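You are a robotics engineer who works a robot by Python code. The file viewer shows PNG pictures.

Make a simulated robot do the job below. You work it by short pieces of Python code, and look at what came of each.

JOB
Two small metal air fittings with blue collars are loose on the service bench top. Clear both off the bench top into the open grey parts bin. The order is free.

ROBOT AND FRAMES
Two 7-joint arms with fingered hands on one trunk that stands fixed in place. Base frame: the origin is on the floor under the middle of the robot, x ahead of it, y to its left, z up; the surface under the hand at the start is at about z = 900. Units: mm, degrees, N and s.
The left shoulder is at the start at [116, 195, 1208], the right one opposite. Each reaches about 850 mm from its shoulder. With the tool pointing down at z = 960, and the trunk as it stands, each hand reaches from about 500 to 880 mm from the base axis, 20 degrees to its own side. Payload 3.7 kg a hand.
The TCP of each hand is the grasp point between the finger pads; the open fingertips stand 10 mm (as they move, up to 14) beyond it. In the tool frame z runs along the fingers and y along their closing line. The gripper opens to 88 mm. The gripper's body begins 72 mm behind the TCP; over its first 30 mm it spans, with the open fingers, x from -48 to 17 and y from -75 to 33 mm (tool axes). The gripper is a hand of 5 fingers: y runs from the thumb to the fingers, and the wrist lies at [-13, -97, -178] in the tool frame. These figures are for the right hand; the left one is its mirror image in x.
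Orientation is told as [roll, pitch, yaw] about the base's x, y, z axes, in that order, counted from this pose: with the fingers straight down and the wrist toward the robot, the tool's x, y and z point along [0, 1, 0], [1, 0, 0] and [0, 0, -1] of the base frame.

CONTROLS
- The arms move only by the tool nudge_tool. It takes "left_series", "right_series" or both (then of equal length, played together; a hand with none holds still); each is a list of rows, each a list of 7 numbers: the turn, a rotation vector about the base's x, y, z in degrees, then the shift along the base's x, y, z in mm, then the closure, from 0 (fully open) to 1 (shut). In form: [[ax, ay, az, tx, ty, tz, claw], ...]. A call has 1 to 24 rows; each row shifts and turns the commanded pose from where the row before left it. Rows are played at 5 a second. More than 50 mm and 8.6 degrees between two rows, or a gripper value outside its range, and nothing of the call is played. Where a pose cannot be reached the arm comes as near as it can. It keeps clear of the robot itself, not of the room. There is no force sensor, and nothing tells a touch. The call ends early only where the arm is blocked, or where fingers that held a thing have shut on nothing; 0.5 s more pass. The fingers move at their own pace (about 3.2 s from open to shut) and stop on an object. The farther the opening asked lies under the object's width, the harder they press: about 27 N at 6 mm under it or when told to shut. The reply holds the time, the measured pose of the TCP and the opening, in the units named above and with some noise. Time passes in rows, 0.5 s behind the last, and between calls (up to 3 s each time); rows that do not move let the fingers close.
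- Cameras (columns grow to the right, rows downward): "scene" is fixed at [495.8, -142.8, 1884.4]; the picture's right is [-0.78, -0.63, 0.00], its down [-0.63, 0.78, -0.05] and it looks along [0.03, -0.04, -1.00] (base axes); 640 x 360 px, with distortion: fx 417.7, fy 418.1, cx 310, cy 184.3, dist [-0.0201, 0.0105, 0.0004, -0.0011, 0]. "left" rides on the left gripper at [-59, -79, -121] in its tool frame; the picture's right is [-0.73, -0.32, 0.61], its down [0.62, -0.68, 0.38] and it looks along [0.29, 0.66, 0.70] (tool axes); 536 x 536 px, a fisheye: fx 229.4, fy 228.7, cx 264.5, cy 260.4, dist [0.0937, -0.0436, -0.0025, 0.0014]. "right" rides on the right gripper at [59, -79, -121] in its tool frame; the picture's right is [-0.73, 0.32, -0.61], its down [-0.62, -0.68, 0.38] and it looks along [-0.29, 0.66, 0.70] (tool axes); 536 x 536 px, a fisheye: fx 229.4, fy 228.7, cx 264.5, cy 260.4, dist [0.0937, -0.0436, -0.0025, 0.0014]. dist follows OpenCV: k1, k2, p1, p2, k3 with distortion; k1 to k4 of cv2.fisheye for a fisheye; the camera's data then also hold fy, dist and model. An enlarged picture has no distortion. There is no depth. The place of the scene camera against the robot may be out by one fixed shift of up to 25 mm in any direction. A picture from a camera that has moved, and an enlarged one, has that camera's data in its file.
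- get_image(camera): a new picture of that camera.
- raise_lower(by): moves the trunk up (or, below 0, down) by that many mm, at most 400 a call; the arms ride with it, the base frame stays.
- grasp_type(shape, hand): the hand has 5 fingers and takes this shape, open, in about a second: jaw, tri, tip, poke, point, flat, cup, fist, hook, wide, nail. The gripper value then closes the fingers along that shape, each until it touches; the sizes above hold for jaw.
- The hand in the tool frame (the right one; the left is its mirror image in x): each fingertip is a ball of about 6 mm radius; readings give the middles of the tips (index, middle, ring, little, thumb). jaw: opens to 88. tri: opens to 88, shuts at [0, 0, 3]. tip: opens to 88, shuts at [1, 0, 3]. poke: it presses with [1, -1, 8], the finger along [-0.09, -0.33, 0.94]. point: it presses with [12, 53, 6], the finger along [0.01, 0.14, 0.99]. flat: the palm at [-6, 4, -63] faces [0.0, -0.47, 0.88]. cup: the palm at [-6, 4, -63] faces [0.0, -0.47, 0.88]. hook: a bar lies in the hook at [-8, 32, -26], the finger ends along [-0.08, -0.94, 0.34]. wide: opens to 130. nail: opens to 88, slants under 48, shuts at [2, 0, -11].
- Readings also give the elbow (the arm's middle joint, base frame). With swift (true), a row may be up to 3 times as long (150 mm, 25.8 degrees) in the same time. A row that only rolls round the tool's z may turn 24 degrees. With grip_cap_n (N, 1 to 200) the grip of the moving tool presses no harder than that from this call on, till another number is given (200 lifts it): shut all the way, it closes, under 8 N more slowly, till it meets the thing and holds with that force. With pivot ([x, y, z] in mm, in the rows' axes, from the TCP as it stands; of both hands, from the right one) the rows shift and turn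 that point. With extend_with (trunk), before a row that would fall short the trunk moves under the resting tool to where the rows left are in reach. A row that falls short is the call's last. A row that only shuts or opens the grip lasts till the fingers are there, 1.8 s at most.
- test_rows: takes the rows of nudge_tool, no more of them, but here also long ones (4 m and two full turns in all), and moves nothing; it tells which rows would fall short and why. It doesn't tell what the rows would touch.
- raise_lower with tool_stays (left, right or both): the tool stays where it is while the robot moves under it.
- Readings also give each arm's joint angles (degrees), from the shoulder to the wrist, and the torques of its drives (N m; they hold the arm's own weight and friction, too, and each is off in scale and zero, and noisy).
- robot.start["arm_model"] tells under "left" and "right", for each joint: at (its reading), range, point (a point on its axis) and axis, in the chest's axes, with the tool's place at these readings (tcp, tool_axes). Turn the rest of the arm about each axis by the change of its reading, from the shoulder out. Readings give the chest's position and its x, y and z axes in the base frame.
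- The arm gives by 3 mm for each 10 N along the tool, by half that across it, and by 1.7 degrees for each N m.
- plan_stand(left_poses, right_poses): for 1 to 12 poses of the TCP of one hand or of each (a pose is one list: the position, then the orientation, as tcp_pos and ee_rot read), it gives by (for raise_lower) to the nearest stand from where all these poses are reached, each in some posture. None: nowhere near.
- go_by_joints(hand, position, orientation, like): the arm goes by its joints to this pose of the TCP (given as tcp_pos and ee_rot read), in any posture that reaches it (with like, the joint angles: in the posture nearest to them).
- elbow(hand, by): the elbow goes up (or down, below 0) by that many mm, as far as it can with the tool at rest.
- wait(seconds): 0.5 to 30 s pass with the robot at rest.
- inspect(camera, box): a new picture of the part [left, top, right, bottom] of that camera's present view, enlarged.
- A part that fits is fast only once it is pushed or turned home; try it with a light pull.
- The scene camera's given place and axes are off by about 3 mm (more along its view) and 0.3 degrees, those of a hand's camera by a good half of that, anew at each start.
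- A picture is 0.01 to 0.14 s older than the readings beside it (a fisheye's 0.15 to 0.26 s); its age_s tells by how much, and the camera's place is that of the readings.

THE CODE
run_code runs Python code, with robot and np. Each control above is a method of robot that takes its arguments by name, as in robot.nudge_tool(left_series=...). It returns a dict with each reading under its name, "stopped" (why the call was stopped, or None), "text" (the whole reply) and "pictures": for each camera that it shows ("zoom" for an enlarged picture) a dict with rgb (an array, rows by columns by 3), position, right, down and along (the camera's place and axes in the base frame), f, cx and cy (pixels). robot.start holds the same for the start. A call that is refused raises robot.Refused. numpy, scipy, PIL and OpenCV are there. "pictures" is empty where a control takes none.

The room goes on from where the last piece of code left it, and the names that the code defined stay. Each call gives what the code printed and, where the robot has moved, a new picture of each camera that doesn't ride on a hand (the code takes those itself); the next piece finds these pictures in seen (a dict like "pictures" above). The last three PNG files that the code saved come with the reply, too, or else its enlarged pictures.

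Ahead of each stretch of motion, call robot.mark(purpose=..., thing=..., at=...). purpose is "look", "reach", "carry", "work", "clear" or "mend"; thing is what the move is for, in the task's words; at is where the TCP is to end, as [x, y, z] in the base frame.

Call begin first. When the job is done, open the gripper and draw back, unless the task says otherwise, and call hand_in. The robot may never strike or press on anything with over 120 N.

Request:
begin()

```text
The code runs in /workdir/runs/start0.
clock: 0.0
left_tcp_pos: [497.2, 27.2, 1324.5]
left_ee_rot: [0.0, 0.0, 0.0]
left_finger_gap: 87.4
left_shape: jaw
left_fingertips: [[-5.5, 49.4, 2.2], [9.0, 49.7, 3.1], [23.1, 50.7, 0.3], [36.0, 48.0, -15.9], [0.6, -50.4, 1.6]]
left_joint angles: [125.7, 23.6, -61.3, 105.1, 82.6, -115.2, 76.6]
left_joint torques: [15.02, 0.1, 5.84, -1.73, -0.37, 0.13, 0.07]
left_elbow: [402.5, 303.5, 1343.2]
right_tcp_pos: [475.3, -402.2, 1326.7]
right_ee_rot: [-0.1, 0.0, 0.0]
right_finger_gap: 87.7
right_shape: jaw
right_fingertips: [[5.6, 49.3, 2.0], [-9.0, 49.7, 2.9], [-23.3, 49.7, -0.1], [-35.7, 48.5, -16.2], [0.4, -50.2, 1.4]]
right_joint angles: [23.4, 114.9, 22.5, 101.5, -69.2, 79.9, -159.9]
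right_joint torques: [7.62, 11.12, 4.04, -1.76, -0.09, -0.34, 0.01]
right_elbow: [116.1, -493.0, 1362.3]
trunk travel left (down, up): [-228.0, 188.0]
chest position: [96.5, -0.7, 1212.4]
chest axes: [[0.9749, -0.0002, -0.2227], [0.0002, 1.0, 0.0], [0.2227, 0.0, 0.9749]]
at 0 s; pictures: scene
```

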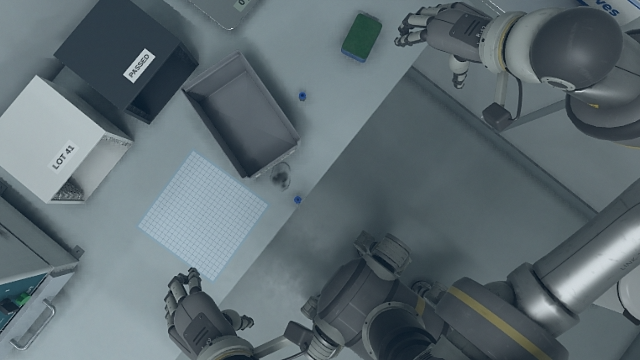

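```python
from PIL import Image
print(robot.start.keys())
for k,v in robot.start.items():
    if k not in('pictures',): print(k, v)
p=robot.start['pictures']['scene']
print({k:v for k,v in p.items() if k!='rgb'})
r=robot.inspect(camera='scene',box=[160,30,400,240])
z=r['pictures']['zoom']; print({k:v for k,v in z.items() if k!='rgb'}, z['rgb'].shape)
Image.fromarray(z['rgb']).save('a.png')
r=robot.inspect(camera='scene',box=[272,66,332,126]); z1=r['pictures']['zoom']
Image.fromarray(z1['rgb']).save('b.png')
r=robot.inspect(camera='scene',box=[260,155,320,215]); z2=r['pictures']['zoom']
Image.fromarray(z2['rgb']).save('c.png')
```

```text
dict_keys(['stopped', 'text', 'clock', 'left_tcp_pos', 'left_ee_rot', 'left_finger_gap', 'left_shape', 'left_fingertips', 'left_joint angles', 'left_joint torques', 'left_elbow', 'right_tcp_pos', 'right_ee_rot', 'right_finger_gap', 'right_shape', 'right_fingertips', 'right_joint angles', 'right_joint torques', 'right_elbow', 'trunk travel left (down, up)', 'chest position', 'chest axes', 'pictures', 'arm_model'])
stopped None
text clock: 0.0
left_tcp_pos: [497.2, 27.2, 1324.5]
left_ee_rot: [0.0, 0.0, 0.0]
left_finger_gap: 87.4
left_shape: jaw
left_fingertips: [[-5.5, 49.4, 2.2], [9.0, 49.7, 3.1], [23.1, 50.7, 0.3], [36.0, 48.0, -15.9], [0.6, -50.4, 1.6]]
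left_joint angles: [125.7, 23.6, -61.3, 105.1, 82.6, -115.2, 76.6]
left_joint torques: [15.02, 0.1, 5.84, -1.73, -0.37, 0.13, 0.07]
left_elbow: [402.5, 303.5, 1343.2]
right_tcp_pos: [475.3, -402.2, 1326.7]
right_ee_rot: [-0.1, 0.0, 0.0]
right_finger_gap: 87.7
right_shape: jaw
right_fingertips: [[5.6, 49.3, 2.0], [-9.0, 49.7, 2.9], [-23.3, 49.7, -0.1], [-35.7, 48.5, -16.2], [0.4, -50.2, 1.4]]
right_joint angles: [23.4, 114.9, 22.5, 101.5, -69.2, 79.9, -159.9]
right_joint torques: [7.62, 11.12, 4.04, -1.76, -0.09, -0.34, 0.01]
right_elbow: [116.1, -493.0, 1362.3]
trunk travel left (down, up): [-228.0, 188.0]
chest position: [96.5, -0.7, 1212.4]
chest axes: [[0.9749, -0.0002, -0.2227], [0.0002, 1.0, 0.0], [0.2227, 0.0, 0.9749]]
clock 0.0
left_tcp_pos [497.2, 27.2, 1324.5]
left_ee_rot [0.0, 0.0, 0.0]
left_finger_gap 87.4
left_shape jaw
left_fingertips [[-5.5, 49.4, 2.2], [9.0, 49.7, 3.1], [23.1, 50.7, 0.3], [36.0, 48.0, -15.9], [0.6, -50.4, 1.6]]
left_joint angles [125.7, 23.6, -61.3, 105.1, 82.6, -115.2, 76.6]
left_joint torques [15.02, 0.1, 5.84, -1.73, -0.37, 0.13, 0.07]
left_elbow [402.5, 303.5, 1343.2]
right_tcp_pos [475.3, -402.2, 1326.7]
right_ee_rot [-0.1, 0.0, 0.0]
right_finger_gap 87.7
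right_shape jaw
right_fingertips [[5.6, 49.3, 2.0], [-9.0, 49.7, 2.9], [-23.3, 49.7, -0.1], [-35.7, 48.5, -16.2], [0.4, -50.2, 1.4]]
right_joint angles [23.4, 114.9, 22.5, 101.5, -69.2, 79.9, -159.9]
right_joint torques [7.62, 11.12, 4.04, -1.76, -0.09, -0.34, 0.01]
right_elbow [116.1, -493.0, 1362.3]
trunk travel left (down, up) [-228.0, 188.0]
chest position [96.5, -0.7, 1212.4]
chest axes [[0.9749, -0.0002, -0.2227], [0.0002, 1.0, 0.0], [0.2227, 0.0, 0.9749]]
arm_model {'left': {'at': [125.68, 23.62, -61.28, 105.14, 82.56, -115.17, 76.59], 'range': [[-66.0, 170.0], [-23.0, 147.0], [-147.0, 147.0], [2.0, 144.0], [-164.0, 164.0], [-115.0, 115.0], [-172.0, 172.0]], 'point': [[20.0, 125.0, 0.0], [20.0, 195.0, 0.0], [94.3, 235.0, 53.4], [267.8, 304.2, 195.7], [270.8, 223.0, 258.6], [231.2, 39.1, 349.5], [273.2, 39.1, 314.0]], 'axis': [[0.0, -1.0, 0.0], [-0.5833, 0.0, 0.8122], [-0.7442, -0.4006, -0.5345], [0.6679, -0.4402, -0.6], [0.1895, 0.8803, -0.4349], [-0.6272, -0.2323, -0.7434], [-0.7644, 0.0, 0.6448]], 'slides': [False, False, False, False, False, False, False], 'tcp': [365.2, 26.5, 197.7], 'tool_axes': [[-0.0003, 1.0, -0.0004], [0.975, 0.0003, 0.2224], [0.2224, -0.0003, -0.975]]}, 'right': {'at': [23.36, 114.92, 22.47, 101.45, -69.23, 79.92, -159.91], 'range': [[-66.0, 170.0], [-23.0, 147.0], [-147.0, 147.0], [2.0, 144.0], [-164.0, 164.0], [-115.0, 115.0], [-172.0, 172.0]], 'point': [[20.0, -125.0, 0.0], [20.0, -195.0, 0.0], [3.3, -285.5, 38.6], [-14.3, -492.0, 149.3], [56.8, -484.5, 223.1], [209.3, -413.9, 347.3], [251.3, -413.9, 311.8]], 'axis': [[0.0, -1.0, 0.0], [-0.918, 0.0, -0.3965], [-0.1671, -0.9069, 0.3868], [-0.6832, 0.3894, 0.6178], [0.7299, 0.3379, 0.5942], [-0.2211, 0.9393, -0.2625], [0.7645, -0.0002, -0.6446]], 'slides': [False, False, False, False, False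, False, False], 'tcp': [343.3, -401.3, 195.5], 'tool_axes': [[0.0004, 1.0, 0.0001], [0.9749, -0.0004, 0.2227], [0.2227, 0.0001, -0.9749]]}}
{'position': array([ 495.8, -142.8, 1884.4]), 'right': array([-0.7799, -0.6259,  0.    ]), 'down': array([-0.6251,  0.7788, -0.0517]), 'along': array([ 0.0323, -0.0403, -0.9987]), 'f': 417.7, 'cx': 310.0, 'cy': 184.3, 'fy': 418.1, 'dist': array([-0.0201,  0.0105,  0.0004, -0.0011,  0.    ]), 'model': 'radial', 'age_s': 0.084}
{'position': array([ 495.8, -142.8, 1884.4]), 'right': array([-0.7799, -0.6259,  0.    ]), 'down': array([-0.6251,  0.7788, -0.0517]), 'along': array([ 0.0323, -0.0403, -0.9987]), 'f': 710.7, 'cx': 371.0, 'cy': 263.4, 'age_s': 0.084} (358, 640, 3)
at 0 s; pictures: a.png, b.png, c.png
```

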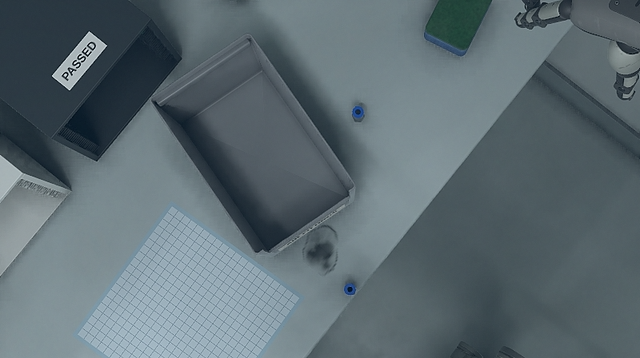

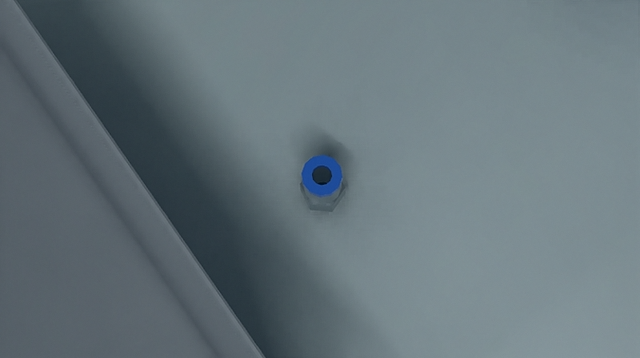

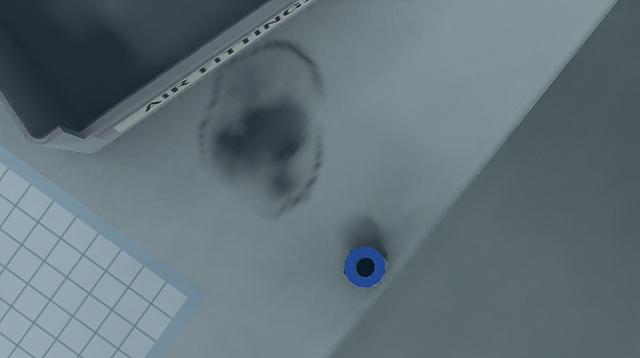

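```python
import cv2
def ray(p,u,v):
    if p.get('model')=='radial' or ('dist' in p and len(p['dist'])==5):
        K=np.array([[p['f'],0,p['cx']],[0,p['fy'],p['cy']],[0,0,1]])
        x,y=cv2.undistortPoints(np.array([[[u,v]]],float),K,np.array(p['dist']))[0,0]
    elif 'dist' in p:
        K=np.array([[p['f'],0,p['cx']],[0,p['fy'],p['cy']],[0,0,1]])
        x,y=cv2.fisheye.undistortPoints(np.array([[[u,v]]],float),K,np.array(p['dist']))[0,0]
    else:
        x,y=(u-p['cx'])/p['f'],(v-p['cy'])/p['f']
    d=x*np.array(p['right'])+y*np.array(p['down'])+np.array(p['along'])
    return np.array(p['position']),d/np.linalg.norm(d)
def hit(p,u,v,z):
    o,d=ray(p,u,v); return o+d*(z-o[2])/d[2]
def proj(p,P):
    P=np.atleast_2d(P)-np.array(p['position'])
    c=np.stack([P@np.array(p['right']),P@np.array(p['down']),P@np.array(p['along'])],1)
    if 'dist' in p:
        K=np.array([[p['f'],0,p['cx']],[0,p['fy'],p['cy']],[0,0,1]])
        if len(p['dist'])==5: return cv2.projectPoints(c,np.zeros(3),np.zeros(3),K,np.array(p['dist']))[0][:,0]
        return cv2.fisheye.projectPoints(c[None],np.zeros(3),np.zeros(3),K,np.array(p['dist']))[0][0]
    return np.stack([p['cx']+p['f']*c[:,0]/c[:,2],p['cy']+p['f']*c[:,1]/c[:,2]],1)
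def tri(rays):
    A=np.zeros((3,3));b=np.zeros(3)
    for o,d in rays:
        M=np.eye(3)-np.outer(d,d);A+=M;b+=M@o
    X=np.linalg.solve(A,b)
    return X,[round(float(np.linalg.norm(np.cross(X-o,d))),1) for o,d in rays]
def info(p): return {k:v for k,v in p.items() if k!='rgb'}
print(info(z1),info(z2))
print('A top',hit(z1,321.5,175,925),'A base',hit(z1,324,190,905))
print('B top',hit(z2,365.5,267,925))
for n,(u,v) in dict(a=(152,100),b=(250,35),c=(355,188),d=(262,255)).items(): print(n,hit(z,u,v,970),hit(z,u,v,900))
print('edge',hit(z,305,357,900),hit(z,540,65,900))
L=robot.get_image(camera='left')['pictures']['left'];R=robot.get_image(camera='right')['pictures']['right']
print(info(L),info(R))
Image.fromarray(L['rgb']).resize((1072,1072)).save('a.png');Image.fromarray(R['rgb']).resize((1072,1072)).save('b.png')
```

```text
{'position': array([ 495.8, -142.8, 1884.4]), 'right': array([-0.7799, -0.6259,  0.    ]), 'down': array([-0.6251,  0.7788, -0.0517]), 'along': array([ 0.0323, -0.0403, -0.9987]), 'f': 2489.7, 'cx': 367.6, 'cy': 705.7, 'age_s': 0.084} {'position': array([ 495.8, -142.8, 1884.4]), 'right': array([-0.7799, -0.6259,  0.    ]), 'down': array([-0.6251,  0.7788, -0.0517]), 'along': array([ 0.0323, -0.0403, -0.9987]), 'f': 2496.6, 'cx': 439.4, 'cy': 175.1, 'age_s': 0.084}
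A top [ 670.63260343 -331.94300415  925.        ] A base [ 669.71127447 -331.79676738  905.        ]
B top [ 526.84211351 -136.18942596  925.        ]
a [ 881.59140449 -167.34429286  970.        ] [ 911.12486721 -169.22323042  900.        ]
b [ 836.54938562 -314.14030051  970.        ] [ 862.63474979 -327.25690269  900.        ]
c [ 602.75738208 -242.99765734  970.        ] [ 610.94528316 -250.66808168  900.        ]
d [ 641.74416607 -100.20875817  970.        ] [652.91661973 -96.94827378 900.        ]
edge [517.7297088  -24.93366795 900.        ] [ 517.15133627 -549.40077062  900.        ]
{'position': array([ 417.4,  -33.1, 1445.8]), 'right': array([-0.3226, -0.7259, -0.6075]), 'down': array([-0.6802,  0.6241, -0.3845]), 'along': array([ 0.6582,  0.2892, -0.695 ]), 'f': 229.4, 'cx': 264.5, 'cy': 260.4, 'fy': 228.7, 'dist': array([ 0.0937, -0.0436, -0.0025,  0.0014]), 'model': 'fisheye', 'age_s': 0.189} {'position': array([ 396.5, -342.4, 1447.4]), 'right': array([ 0.3222, -0.7255,  0.6082]), 'down': array([-0.6826, -0.6232, -0.3818]), 'along': array([ 0.656 , -0.2921, -0.696 ]), 'f': 229.4, 'cx': 264.5, 'cy': 260.4, 'fy': 228.7, 'dist': array([ 0.0937, -0.0436, -0.0025,  0.0014]), 'model': 'fisheye', 'age_s': 0.194}
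at 0 s; pictures: a.png, b.png
```

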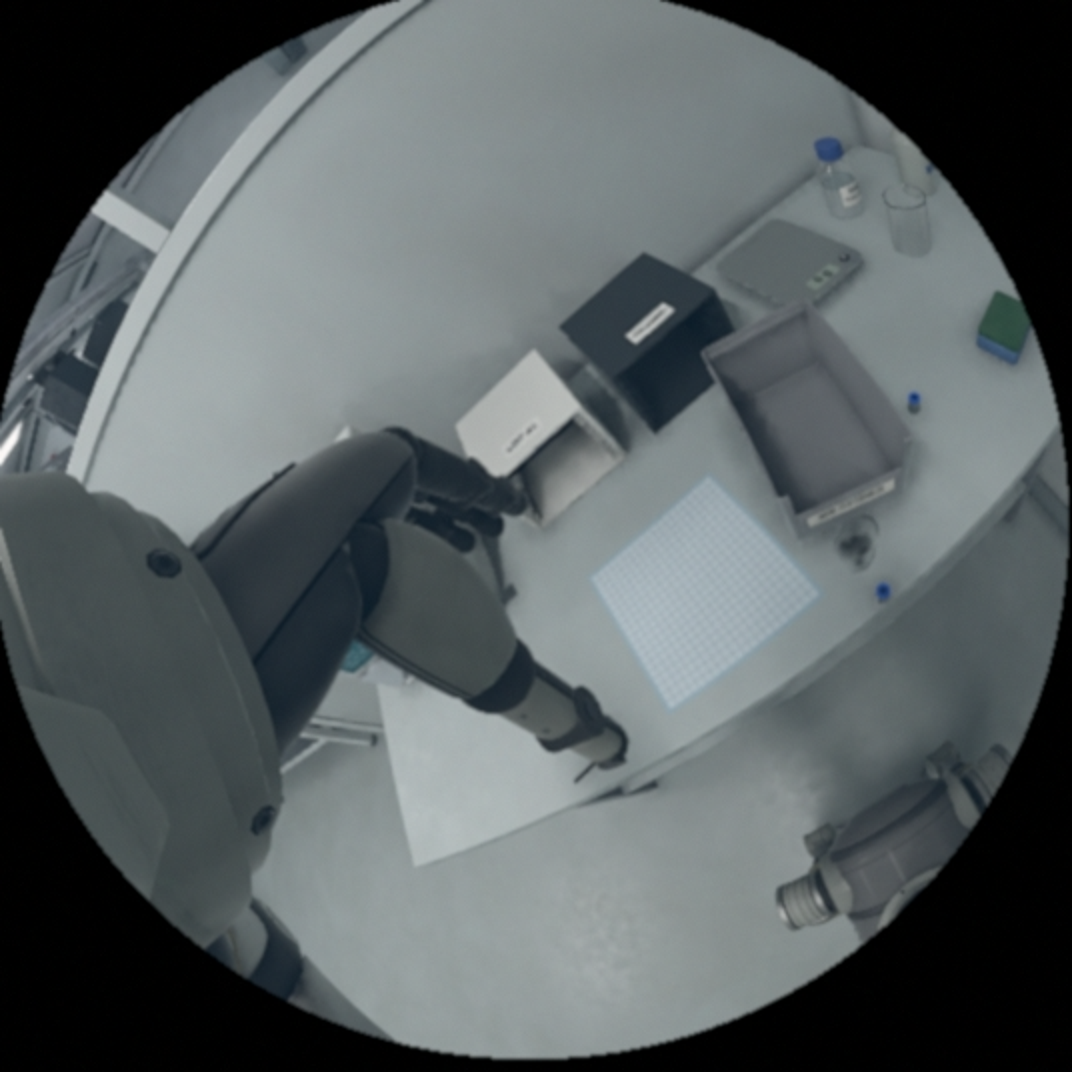

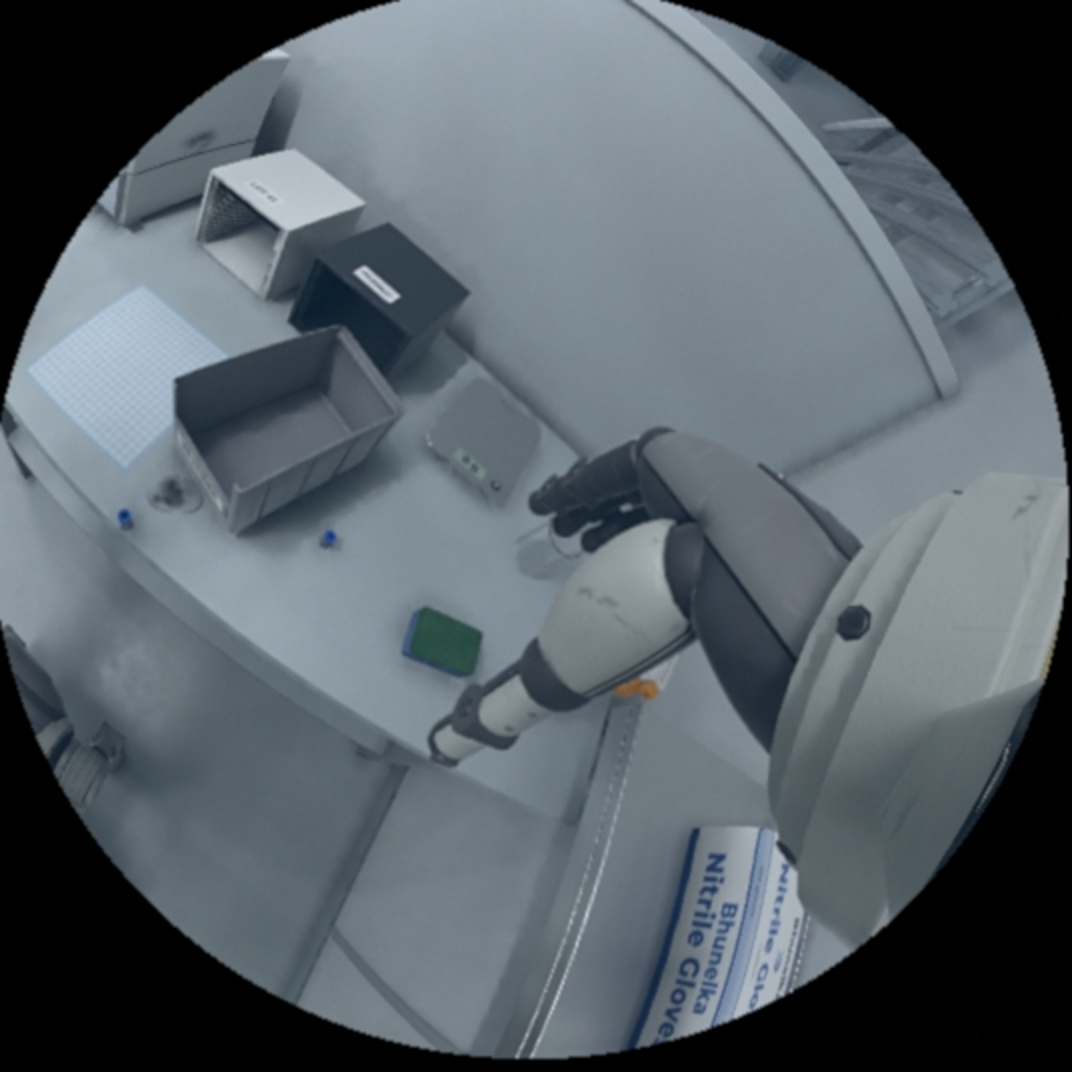

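```python
def zoom(cam,u,v,h):
    return robot.inspect(camera=cam,box=[int(u-h),int(v-h),int(u+h),int(v+h)])['pictures']['zoom']
LA=zoom('left',457,201,22);LB=zoom('left',441,296,22);RA=zoom('right',165,270,22);RB=zoom('right',62,259,22)
for q in (LA,LB,RA,RB): print(info(q),q['rgb'].shape)
Image.fromarray(np.vstack([np.hstack([LA['rgb'],LB['rgb']]),np.hstack([RA['rgb'],RB['rgb']])])).save('a.png')
Lb=zoom('left',405,210,70);Rb=zoom('right',143,215,70)
Image.fromarray(Lb['rgb']).resize((1072,1072),Image.LANCZOS).save('b.png');Image.fromarray(Rb['rgb']).resize((1072,1072),Image.LANCZOS).save('c.png')
```

```text
{'position': array([ 417.4,  -33.1, 1445.8]), 'right': array([-0.3226, -0.7259, -0.6075]), 'down': array([-0.6802,  0.6241, -0.3845]), 'along': array([ 0.6582,  0.2892, -0.695 ]), 'f': 1220.4, 'cx': -1074.8, 'cy': 692.8, 'age_s': 0.189} (536, 536, 3)
{'position': array([ 417.4,  -33.1, 1445.8]), 'right': array([-0.3226, -0.7259, -0.6075]), 'down': array([-0.6802,  0.6241, -0.3845]), 'along': array([ 0.6582,  0.2892, -0.695 ]), 'f': 1508.8, 'cx': -1155.5, 'cy': -29.6, 'age_s': 0.189} (536, 536, 3)
{'position': array([ 396.5, -342.4, 1447.4]), 'right': array([ 0.3222, -0.7255,  0.6082]), 'down': array([-0.6826, -0.6232, -0.3818]), 'along': array([ 0.656 , -0.2921, -0.696 ]), 'f': 1999.5, 'cx': 1188.8, 'cy': 176.9, 'age_s': 0.194} (536, 536, 3)
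{'position': array([ 396.5, -342.4, 1447.4]), 'right': array([ 0.3222, -0.7255,  0.6082]), 'down': array([-0.6826, -0.6232, -0.3818]), 'along': array([ 0.656 , -0.2921, -0.696 ]), 'f': 1295.5, 'cx': 1760.8, 'cy': 278.7, 'age_s': 0.194} (536, 536, 3)
at 0 s; pictures: a.png, b.png, c.png
```

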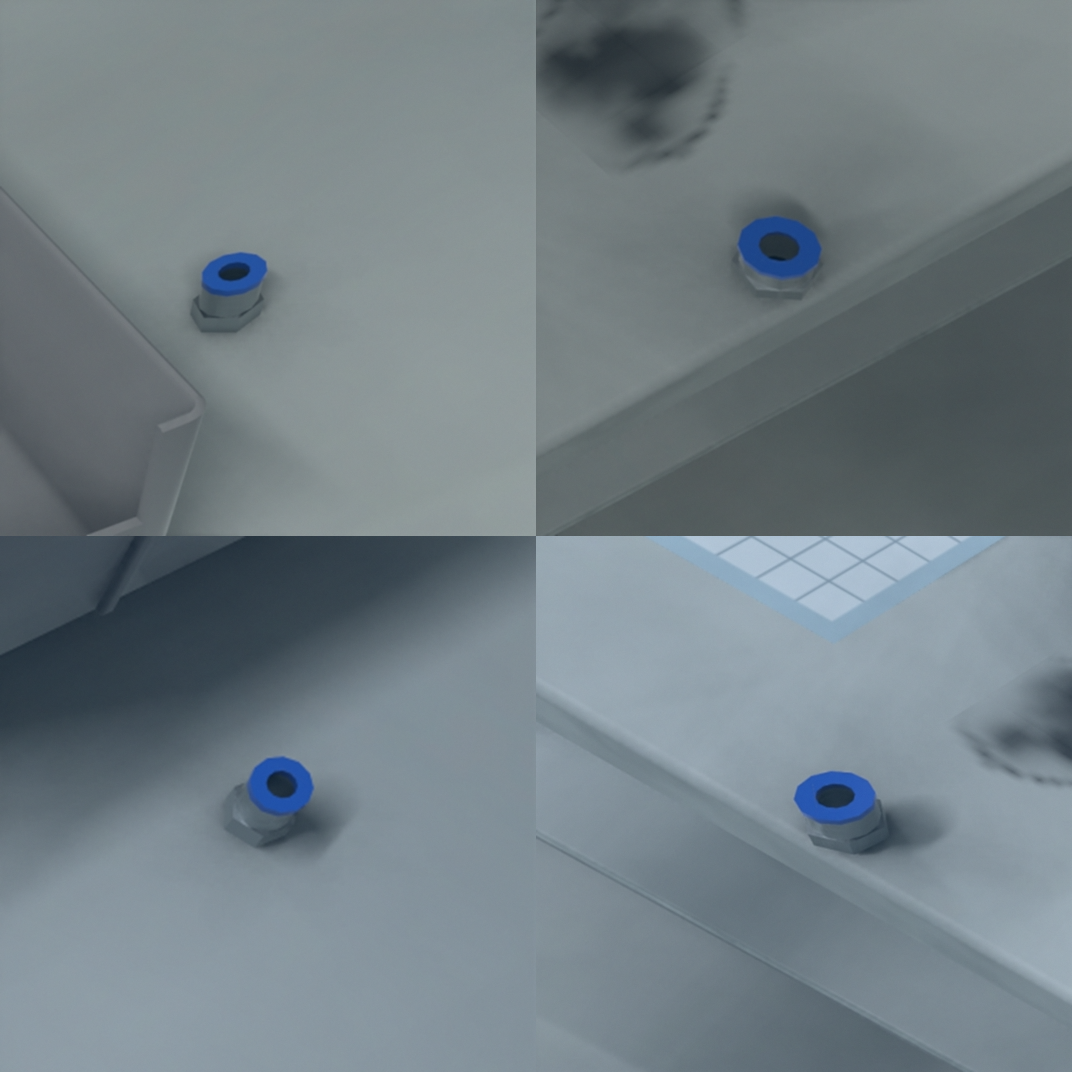

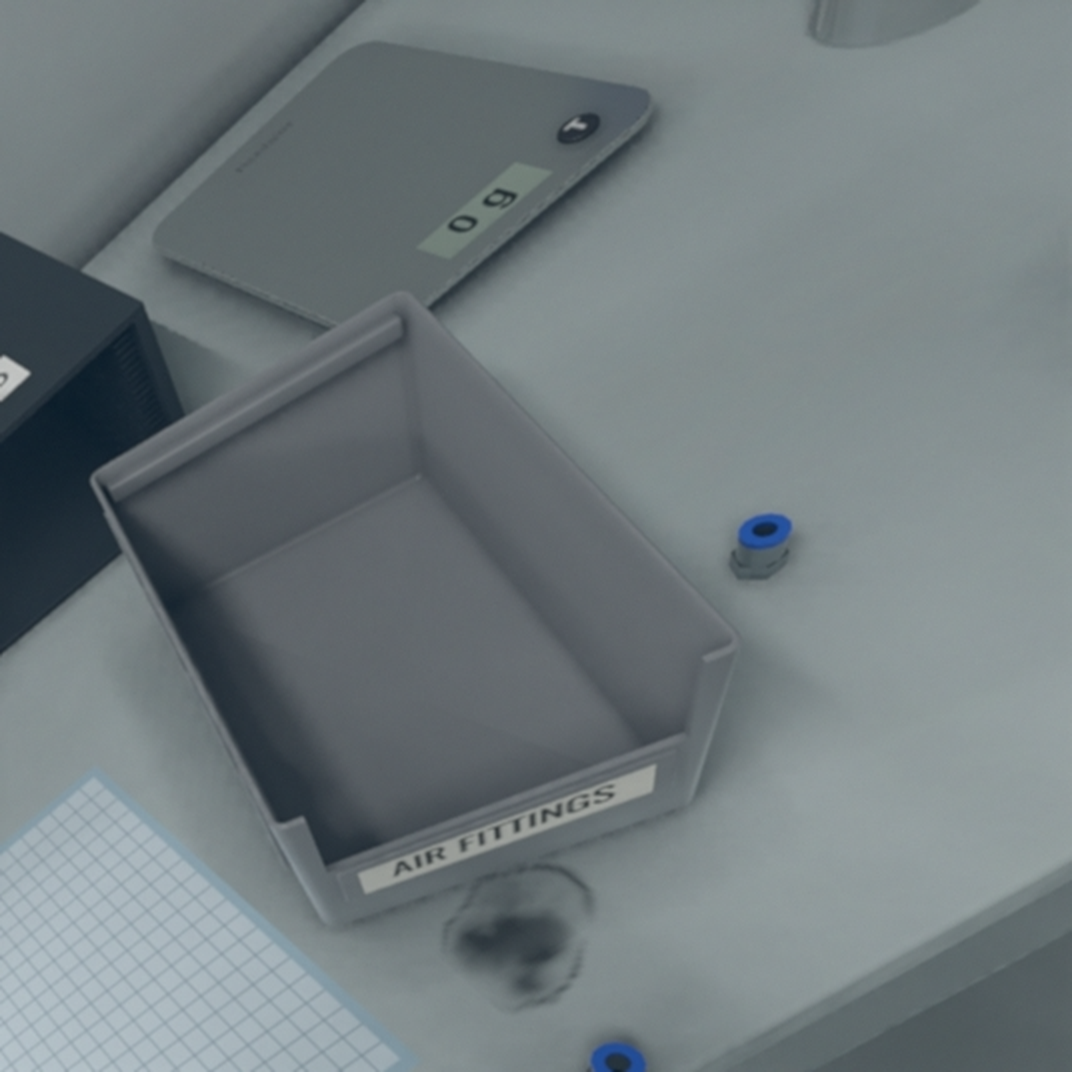

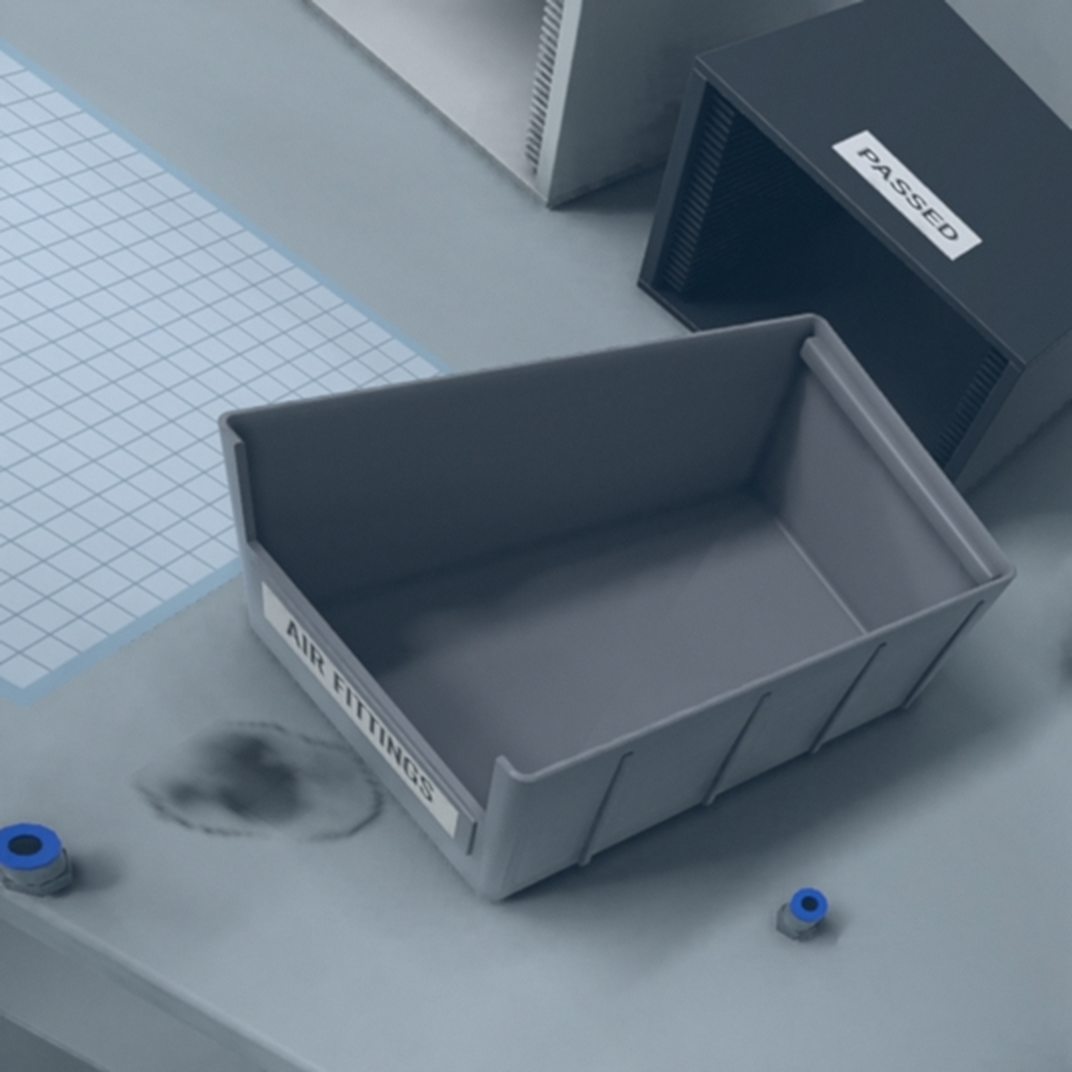

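```python
from scipy import ndimage as ndi
def blue(p):
    a=p['rgb'].astype(int); m=(a[...,2]-a[...,0]>65)&(a[...,2]-a[...,1]>35)
    lab,n=ndi.label(m); s=ndi.sum(m,lab,range(1,n+1)); m=ndi.binary_fill_holes(lab==np.argmax(s)+1)
    v,u=ndi.center_of_mass(m); return u,v,m.sum()
for q in (LA,RA,z1,LB,RB,z2): print(blue(q))
A,e=tri([ray(LA,234,271),ray(RA,282,784-536)]);print('A',A,e, 'scene',hit(z1,321.5,175,A[2]))
B,e=tri([ray(LB,779-536,246),ray(RB,835-536,796-536)]);print('B',B,e,'scene',hit(z2,365.5,267,B[2]))
pts=dict(fr_top=((735,640),(520,778)),br_top=((403,293),(1014,573)),bl_top=((92,478),(815,315)),fl_top=((278,825),(222,415)),fr_bot=((690,806),(495,900)),fl_bot=((330,926),(250,625)),mat=((418,1062),(24,706)),floor_br=((420,476),(880,650)),lip_l=((328,865),(252,542)))
C={}
for k,(l,r_) in pts.items():
    X,e=tri([ray(Lb,l[0]/2,l[1]/2),ray(Rb,r_[0]/2,r_[1]/2)]);C[k]=X;print(k,X.round(1),e)
for k,(l,r_) in dict(m1=((820,594),(126,469)),m2=((710,476),(232,357)),m3=((590,580),(143,285)),m4=((671,711),(28,371))).items():
    print(k,tri([ray(L,l[0]/2-.25,l[1]/2-.25),ray(R,r_[0]/2-.25,r_[1]/2-.25)]))
print('dia',2*np.sqrt(blue(z1)[2]/np.pi)/z1['f']*((A-z1['position'])@z1['along']),2*np.sqrt(blue(z2)[2]/np.pi)/z2['f']*((B-z1['position'])@z1['along']))
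for dz in (0,15,20,25,30): print(dz,proj(RA,A-[0,0,dz]),proj(LA,A-[0,0,dz]),proj(RB,B-[0,0,dz]))
```

```text
(np.float64(233.64096609382258), np.float64(273.4022294472829), np.int64(2153))
(np.float64(279.9842756774841), np.float64(249.3536299765808), np.int64(2989))
(np.float64(321.45751138088013), np.float64(175.15326251896812), np.int64(1318))
(np.float64(242.99693251533742), np.float64(247.06543967280163), np.int64(3912))
(np.float64(298.66242226828547), np.float64(260.87355641101567), np.int64(3377))
(np.float64(364.3000761614623), np.float64(266.3747143945164), np.int64(1313))
A [ 652.0506291  -334.5665357   927.22401948] [0.7, 0.7] scene [ 670.22731771 -331.50454498  927.22401948]
B [ 510.45234459 -139.00854803  924.50441005] [0.8, 0.8] scene [ 526.8581487  -136.18601119  924.50441005]
fr_top [ 580.6 -241.4 1026.2] [0.0, 0.0]
br_top [ 799.1 -307.2 1025.6] [0.6, 0.6]
bl_top [ 841.5 -167.7 1025.3] [0.2, 0.2]
fl_top [ 622.6 -103.1 1025.9] [0.7, 0.7]
fr_bot [ 585.6 -240.4  896.8] [2.6, 2.6]
fl_bot [ 624.3 -105.8  900.2] [0.0, 0.0]
mat [553.8 -90.4 898. ] [1.0, 1.0]
floor_br [ 770.  -281.   948.6] [2.8, 2.8]
lip_l [ 619.8 -113.7  971.3] [0.0, 0.0]
m1 (array([558.73698046, -86.48445874, 897.43159759]), [0.7, 0.7])
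m2 (array([754.89391446, -74.39222053, 934.68524384]), [0.5, 0.5])
m3 (array([771.41328087, 150.14120084, 892.83367791]), [0.7, 0.7])
m4 (array([548.38190631, 136.55954727, 891.62438426]), [1.7, 1.7])
dia 15.93888972391706 15.705170750494249
0 [[279.97218565 250.00526119]] [[232.62834244 269.43663281]] [[295.90585408 261.97709155]]
15 [[263.69718063 269.87735364]] [[226.90121252 295.57739157]] [[304.82166887 281.46278853]]
20 [[258.41168358 276.33104663]] [[225.05226276 304.01668844]] [[307.68839438 287.72807624]]
25 [[253.19371106 282.70229089]] [[223.23218673 312.32419485]] [[310.50482107 293.88343482]]
30 [[248.04197729 288.99265636]] [[221.44031332 320.50297398]] [[313.27226121 299.93173229]]
at 0 s; pictures: none, as the robot has not moved
```

```python
H=robot.inspect(camera='scene',box=[385,0,560,135])['pictures']['zoom']
H2=robot.inspect(camera='scene',box=[160,260,340,360])['pictures']['zoom']
Image.fromarray(H['rgb']).resize((1280,716),Image.LANCZOS).save('a.png');Image.fromarray(H2['rgb']).resize((1280,716),Image.LANCZOS).save('b.png')
print(info(H),proj(H,R['position'])*2,proj(H,R['position']+[17.5,3,0])*2, proj(H2,L['position']+[17.5,3,0])*2)
print(robot.plan_stand(right_poses=[[652,-334,916,0,0,20],[652,-334,1060,0,0,20],[710,-215,1060,0,0,-10],[710,-215,920,0,0,-10],[510,-139,916,0,0,0],[510,-139,1010,0,0,0]]))
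s=robot.start
print(robot.test_rows(right_series=[[0,0,20,652-475,-334+402,1000-1327,.5],[0,0,0,0,0,-84,.5],[0,0,0,0,0,144,.5],[0,0,-30,58,119,0,.5],[0,0,0,0,0,-140,.5],[0,0,0,0,0,100,.5],[0,0,0,-200,76,0,.5],[0,0,0,0,0,-104,.5]])['text'])
```

```text
{'position': array([ 495.8, -142.8, 1884.4]), 'right': array([-0.7799, -0.6259,  0.    ]), 'down': array([-0.6251,  0.7788, -0.0517]), 'along': array([ 0.0323, -0.0403, -0.9987]), 'f': 1095.3, 'cx': -109.9, 'cy': 487.7, 'age_s': 0.084} [[784.8490054  624.00939078]] [[706.84002187 581.69849255]] [[908.15871933 484.59461377]]
{'stopped': None, 'text': 'by: 0.0', 'by': 0.0, 'pictures': {}}
every row is in reach
right fingertips at the last pose, as now bent (base frame): [[559.0, -142.0, 914.0], [558.0, -156.0, 913.0], [555.0, -170.0, 916.0], [551.0, -182.0, 932.0], [461.0, -130.0, 915.0]]
at 0 s; pictures: scene, a.png, b.png
```

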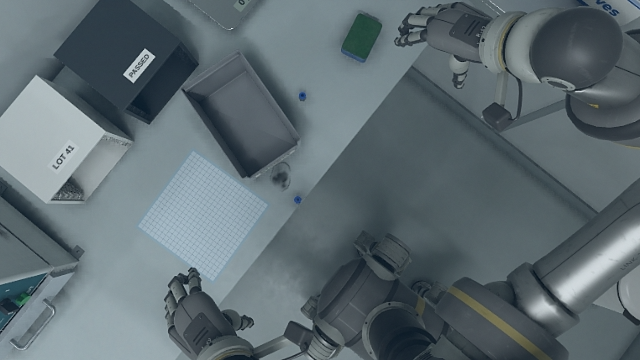

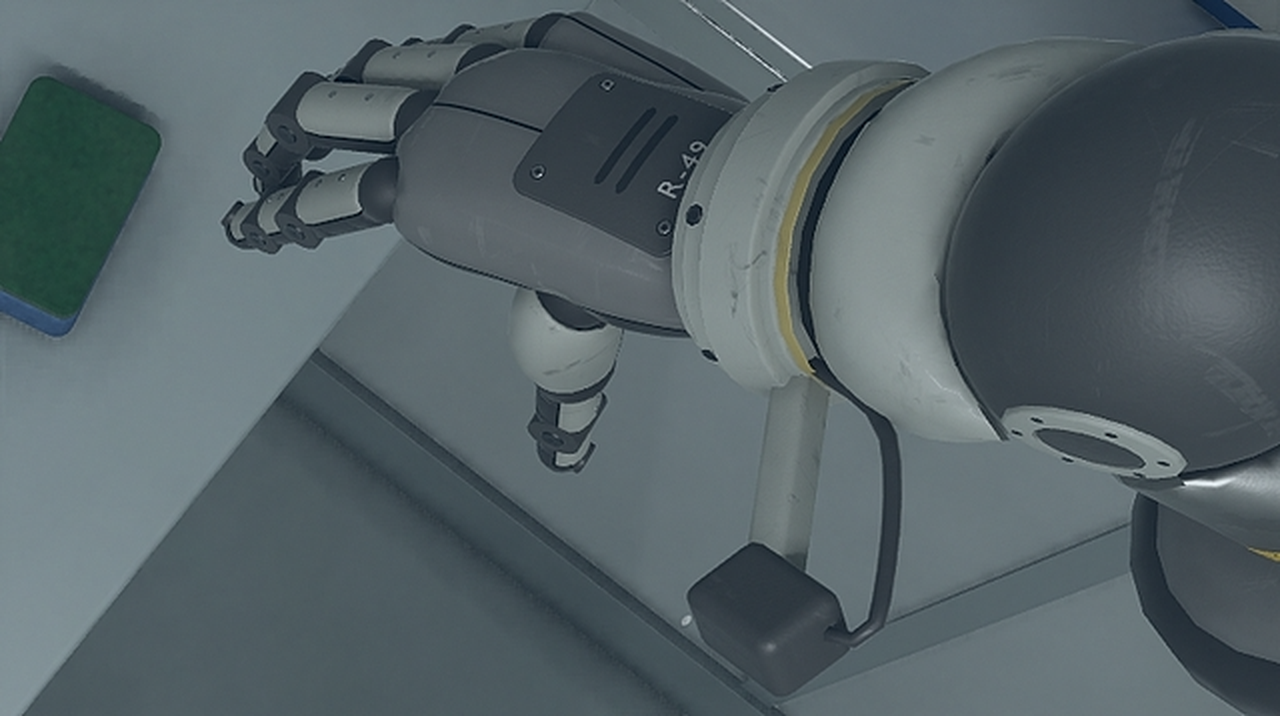

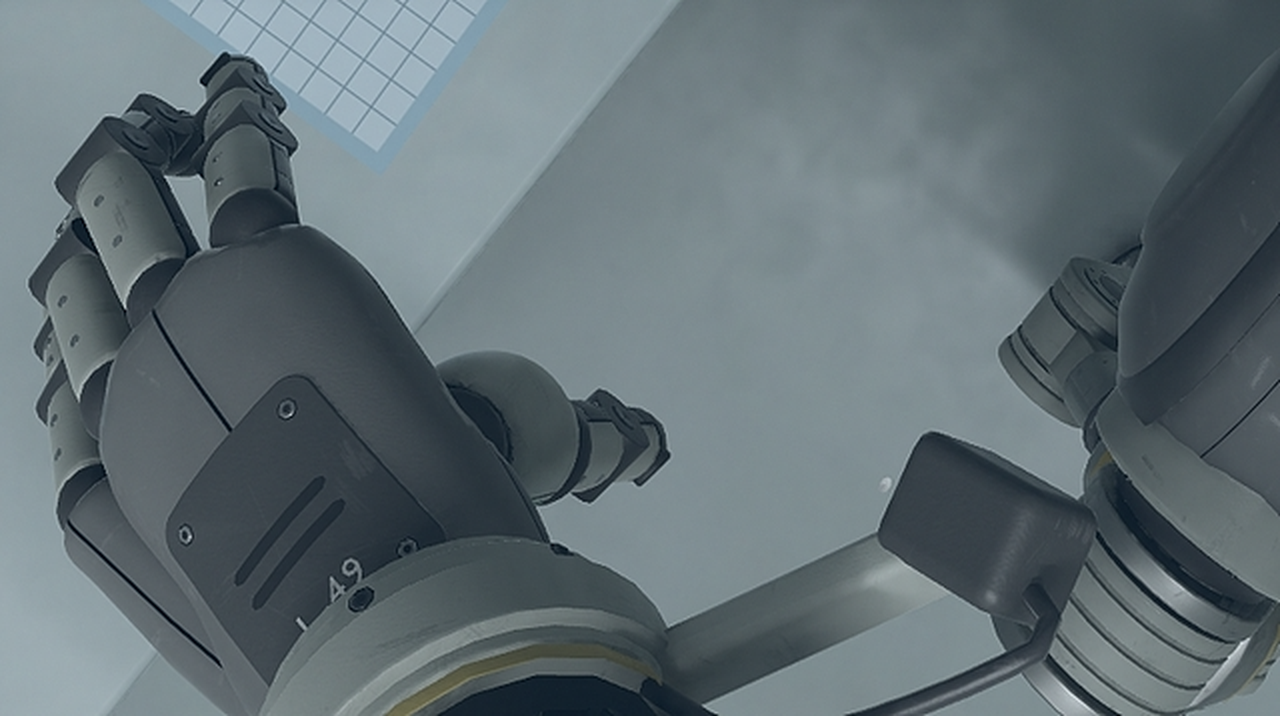

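```python
from scipy.spatial.transform import Rotation as Rot
from scipy.ndimage import gaussian_filter1d
cmd=np.array([475.4,-402.0,1326.6,0.0]); clo=0.0
def rows_for(wps,c=None,step=40,n=None,round_mm=0):
    P=np.vstack([cmd]+[np.array(w,float) for w in wps])
    seg=np.maximum(np.linalg.norm(np.diff(P[:,:3],axis=0),axis=1),1e-3); s=np.r_[0,np.cumsum(seg)]
    ss=np.linspace(0,s[-1],600); Q=np.stack([np.interp(ss,s,P[:,i]) for i in range(4)],1)
    if round_mm:
        sg=round_mm/(ss[1]-ss[0]); E=np.vstack([2*Q[0]-Q[:0:-1],Q,2*Q[-1]-Q[-2::-1]])
        Q=gaussian_filter1d(E,sg,axis=0)[599:1199]
    if n is None: n=int(min(24,max(3,np.ceil(s[-1]*1.5/step))))
    t=np.arange(n+1)/n; u=(3*t**2-2*t**3)*s[-1]
    W=np.stack([np.interp(u,ss,Q[:,i]) for i in range(4)],1); D=np.diff(W,axis=0)
    c=clo if c is None else c
    return [[0,0,float(d[3]),*map(float,d[:3]),float(clo+(c-clo)*min(1,(i+1)/max(1,n-2)))] for i,d in enumerate(D)],W,c
def show(r):
    print('stopped',r['stopped'])
    for k in ('clock','right_tcp_pos','right_ee_rot','right_finger_gap','right_fingertips','right_elbow','right_joint angles','right_joint torques'): print(k,r[k])
def go(wps,c=None,step=40,n=None,round_mm=0,**kw):
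    global cmd,clo
    rows,W,c=rows_for(wps,c,step,n,round_mm)
    r=robot.nudge_tool(right_series=rows,**kw); cmd=W[-1].copy(); clo=c; show(r); return r
def handzoom(P,h=30):
    p=robot.get_image(camera='right')['pictures']['right']; u,v=proj(p,P)[0]
    return p,zoom('right',u,v,h)
robot.mark(purpose='reach',thing='air fitting beside the bin',at=[652,-334,917])
r=robot.grasp_type(shape='tri',hand='right'); print(r['right_fingertips'])
r=go([[645,-340,1050,10],[652,-334.5,965,10]],c=0.52,step=46,round_mm=25)
p1,q1=handzoom(A,40)
Image.fromarray(p1['rgb']).resize((1072,1072)).save('a.png');Image.fromarray(q1['rgb']).resize((1072,1072)).save('b.png')
```

```text
[[7.0, 49.3, 2.3], [-7.3, 50.0, 3.2], [-21.2, -5.4, -41.8], [-31.0, -7.0, -46.6], [0.4, -50.2, 1.4]]
stopped None
clock 4.1
right_tcp_pos [650.8, -334.5, 964.9]
right_ee_rot [0.2, 0.0, 10.0]
right_finger_gap 41.9
right_fingertips [[7.0, 26.9, 3.6], [-8.3, 27.6, 3.2], [-21.2, -6.4, -45.6], [-30.2, -7.1, -52.6], [0.6, -27.4, 3.1]]
right_elbow [315.3, -441.4, 1316.4]
right_joint angles [-41.1, 130.5, 23.0, 95.1, -91.7, 18.5, -144.0]
right_joint torques [19.17, 5.56, 3.8, -1.65, -0.12, -0.34, 0.04]
at 4 s; pictures: scene, a.png, b.png
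```

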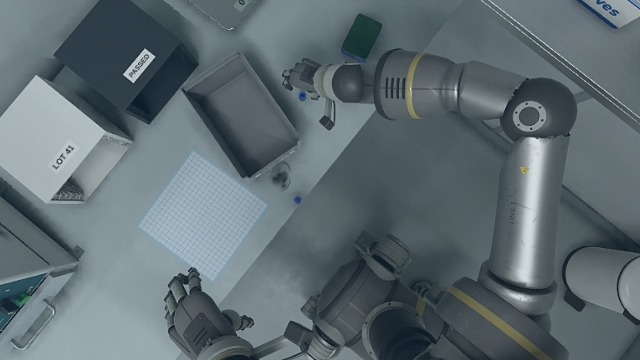

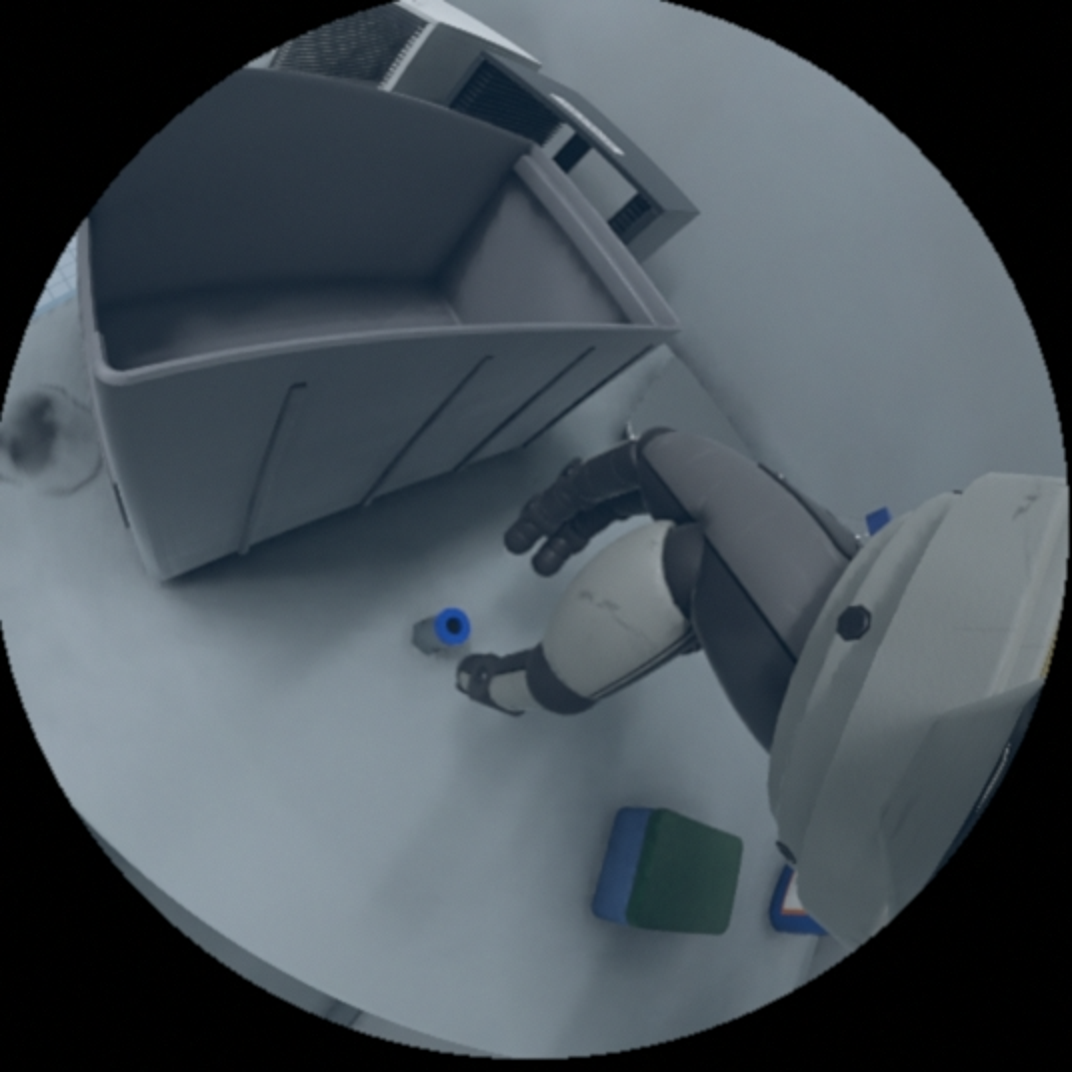

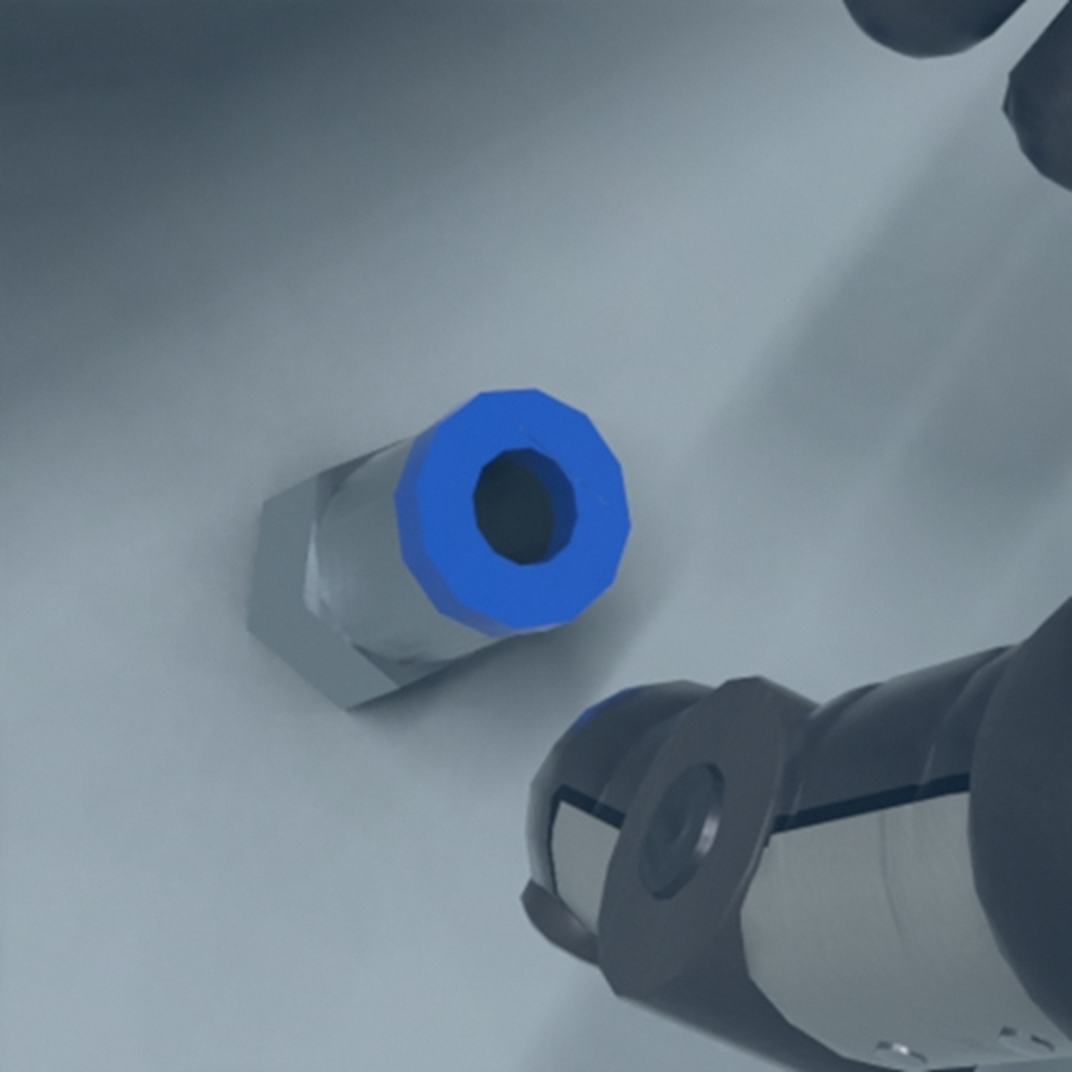

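```python
ra=ray(q1,525/2,506/2)
print(tri([ray(LA,234,271),ray(RA,282,248),ra,ra,ra]))
for zz in (922,925,928): print(hit(q1,525/2,506/2,zz))
for zz in (897,900,903):
    hp=[hit(q1,u/2,v/2,zz) for u,v in ((263,502),(247,624),(347,711))]; print(zz,np.round(hp,1),'centre',(hp[0]+hp[2]-hp[1]).round(1))
def toolR(r):
    return Rot.from_euler('xyz',r['right_ee_rot'],degrees=True).as_matrix()@np.array([[0,1,0],[1,0,0],[0,0,-1]]).T
tips=np.array(r['right_tcp_pos'])+np.array(r['right_fingertips'])@toolR(r).T
print(proj(p1,tips)*2+.5)
for k in ('fr_top','br_top','bl_top','fr_bot'): print(k,proj(p1,C[k])*2)
print(tri([ray(p1,163/2,582/2),ray(Lb,345,403),ray(Rb,247.5,450)]))
```

```text
(array([ 651.64184011, -333.52950268,  925.94732567]), [1.3, 2.0, 1.0, 1.0, 1.0])
[ 653.11566371 -333.69151678  922.        ]
[ 651.45174255 -332.90985284  925.        ]
[ 649.7878214 -332.1281889  928.       ]
897 [[ 652.6 -324.7  897. ]
 [ 645.4 -329.5  897. ]
 [ 646.  -339.   897. ]] centre [ 653.1 -334.3  897. ]
900 [[ 651.2 -324.2  900. ]
 [ 644.1 -328.9  900. ]
 [ 644.6 -338.3  900. ]] centre [ 651.7 -333.6  900. ]
903 [[ 649.8 -323.6  903. ]
 [ 642.8 -328.3  903. ]
 [ 643.3 -337.5  903. ]] centre [ 650.3 -332.9  903. ]
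[[519.02453248 541.58478707]
 [549.16979361 563.93834008]
 [656.48954162 624.37455576]
 [694.78261748 636.95001258]
 [476.58979432 676.12233404]]
fr_top [[105.24963855 359.49917692]]
br_top [[687.71650834 325.35689369]]
bl_top [[538.67413454 139.92160479]]
fr_bot [[160.96960127 582.23702293]]
(array([ 586.05198762, -240.49150738,  896.11229721]), [0.4, 2.8, 2.4])
at 4 s; pictures: none, as the robot has not moved
```

```python
r=go([[652,-333.4,917,10]],n=4)
def grip(c,hold=1,**kw):
    global clo
    r=robot.nudge_tool(right_series=[[0,0,0,0,0,0,c]]*hold,**kw); clo=c; show(r); return r
r=grip(1.0,1,grip_cap_n=12)
p2,q2=handzoom(np.array(r['right_tcp_pos']),45)
Image.fromarray(p2['rgb']).resize((1072,1072)).save('a.png');Image.fromarray(q2['rgb']).save('b.png')
```

```text
stopped None
clock 5.4
right_tcp_pos [651.7, -331.9, 917.9]
right_ee_rot [0.2, -0.1, 10.0]
right_finger_gap 41.9
right_fingertips [[7.0, 26.9, 3.6], [-8.3, 27.6, 3.2], [-21.2, -6.4, -45.6], [-30.2, -7.1, -52.6], [0.6, -27.4, 3.1]]
right_elbow [332.0, -433.0, 1295.0]
right_joint angles [-48.4, 132.1, 23.6, 92.8, -104.0, 14.1, -132.0]
right_joint torques [19.24, 3.68, 3.79, -1.3, -0.09, -0.16, 0.03]
stopped None
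clock 7.5
right_tcp_pos [651.1, -332.9, 918.2]
right_ee_rot [0.2, -0.1, 10.0]
right_finger_gap 6.9
right_fingertips [[6.7, 5.0, 3.0], [-7.6, 9.5, 3.0], [-21.3, -5.9, -50.1], [-29.7, -6.6, -54.7], [1.0, -10.5, 2.0]]
right_elbow [332.0, -433.0, 1295.0]
right_joint angles [-48.5, 132.0, 23.8, 92.8, -104.3, 14.2, -131.8]
right_joint torques [19.88, 3.84, 3.64, -1.37, 0.0, -0.24, 0.01]
at 7 s; pictures: scene, a.png, b.png
```

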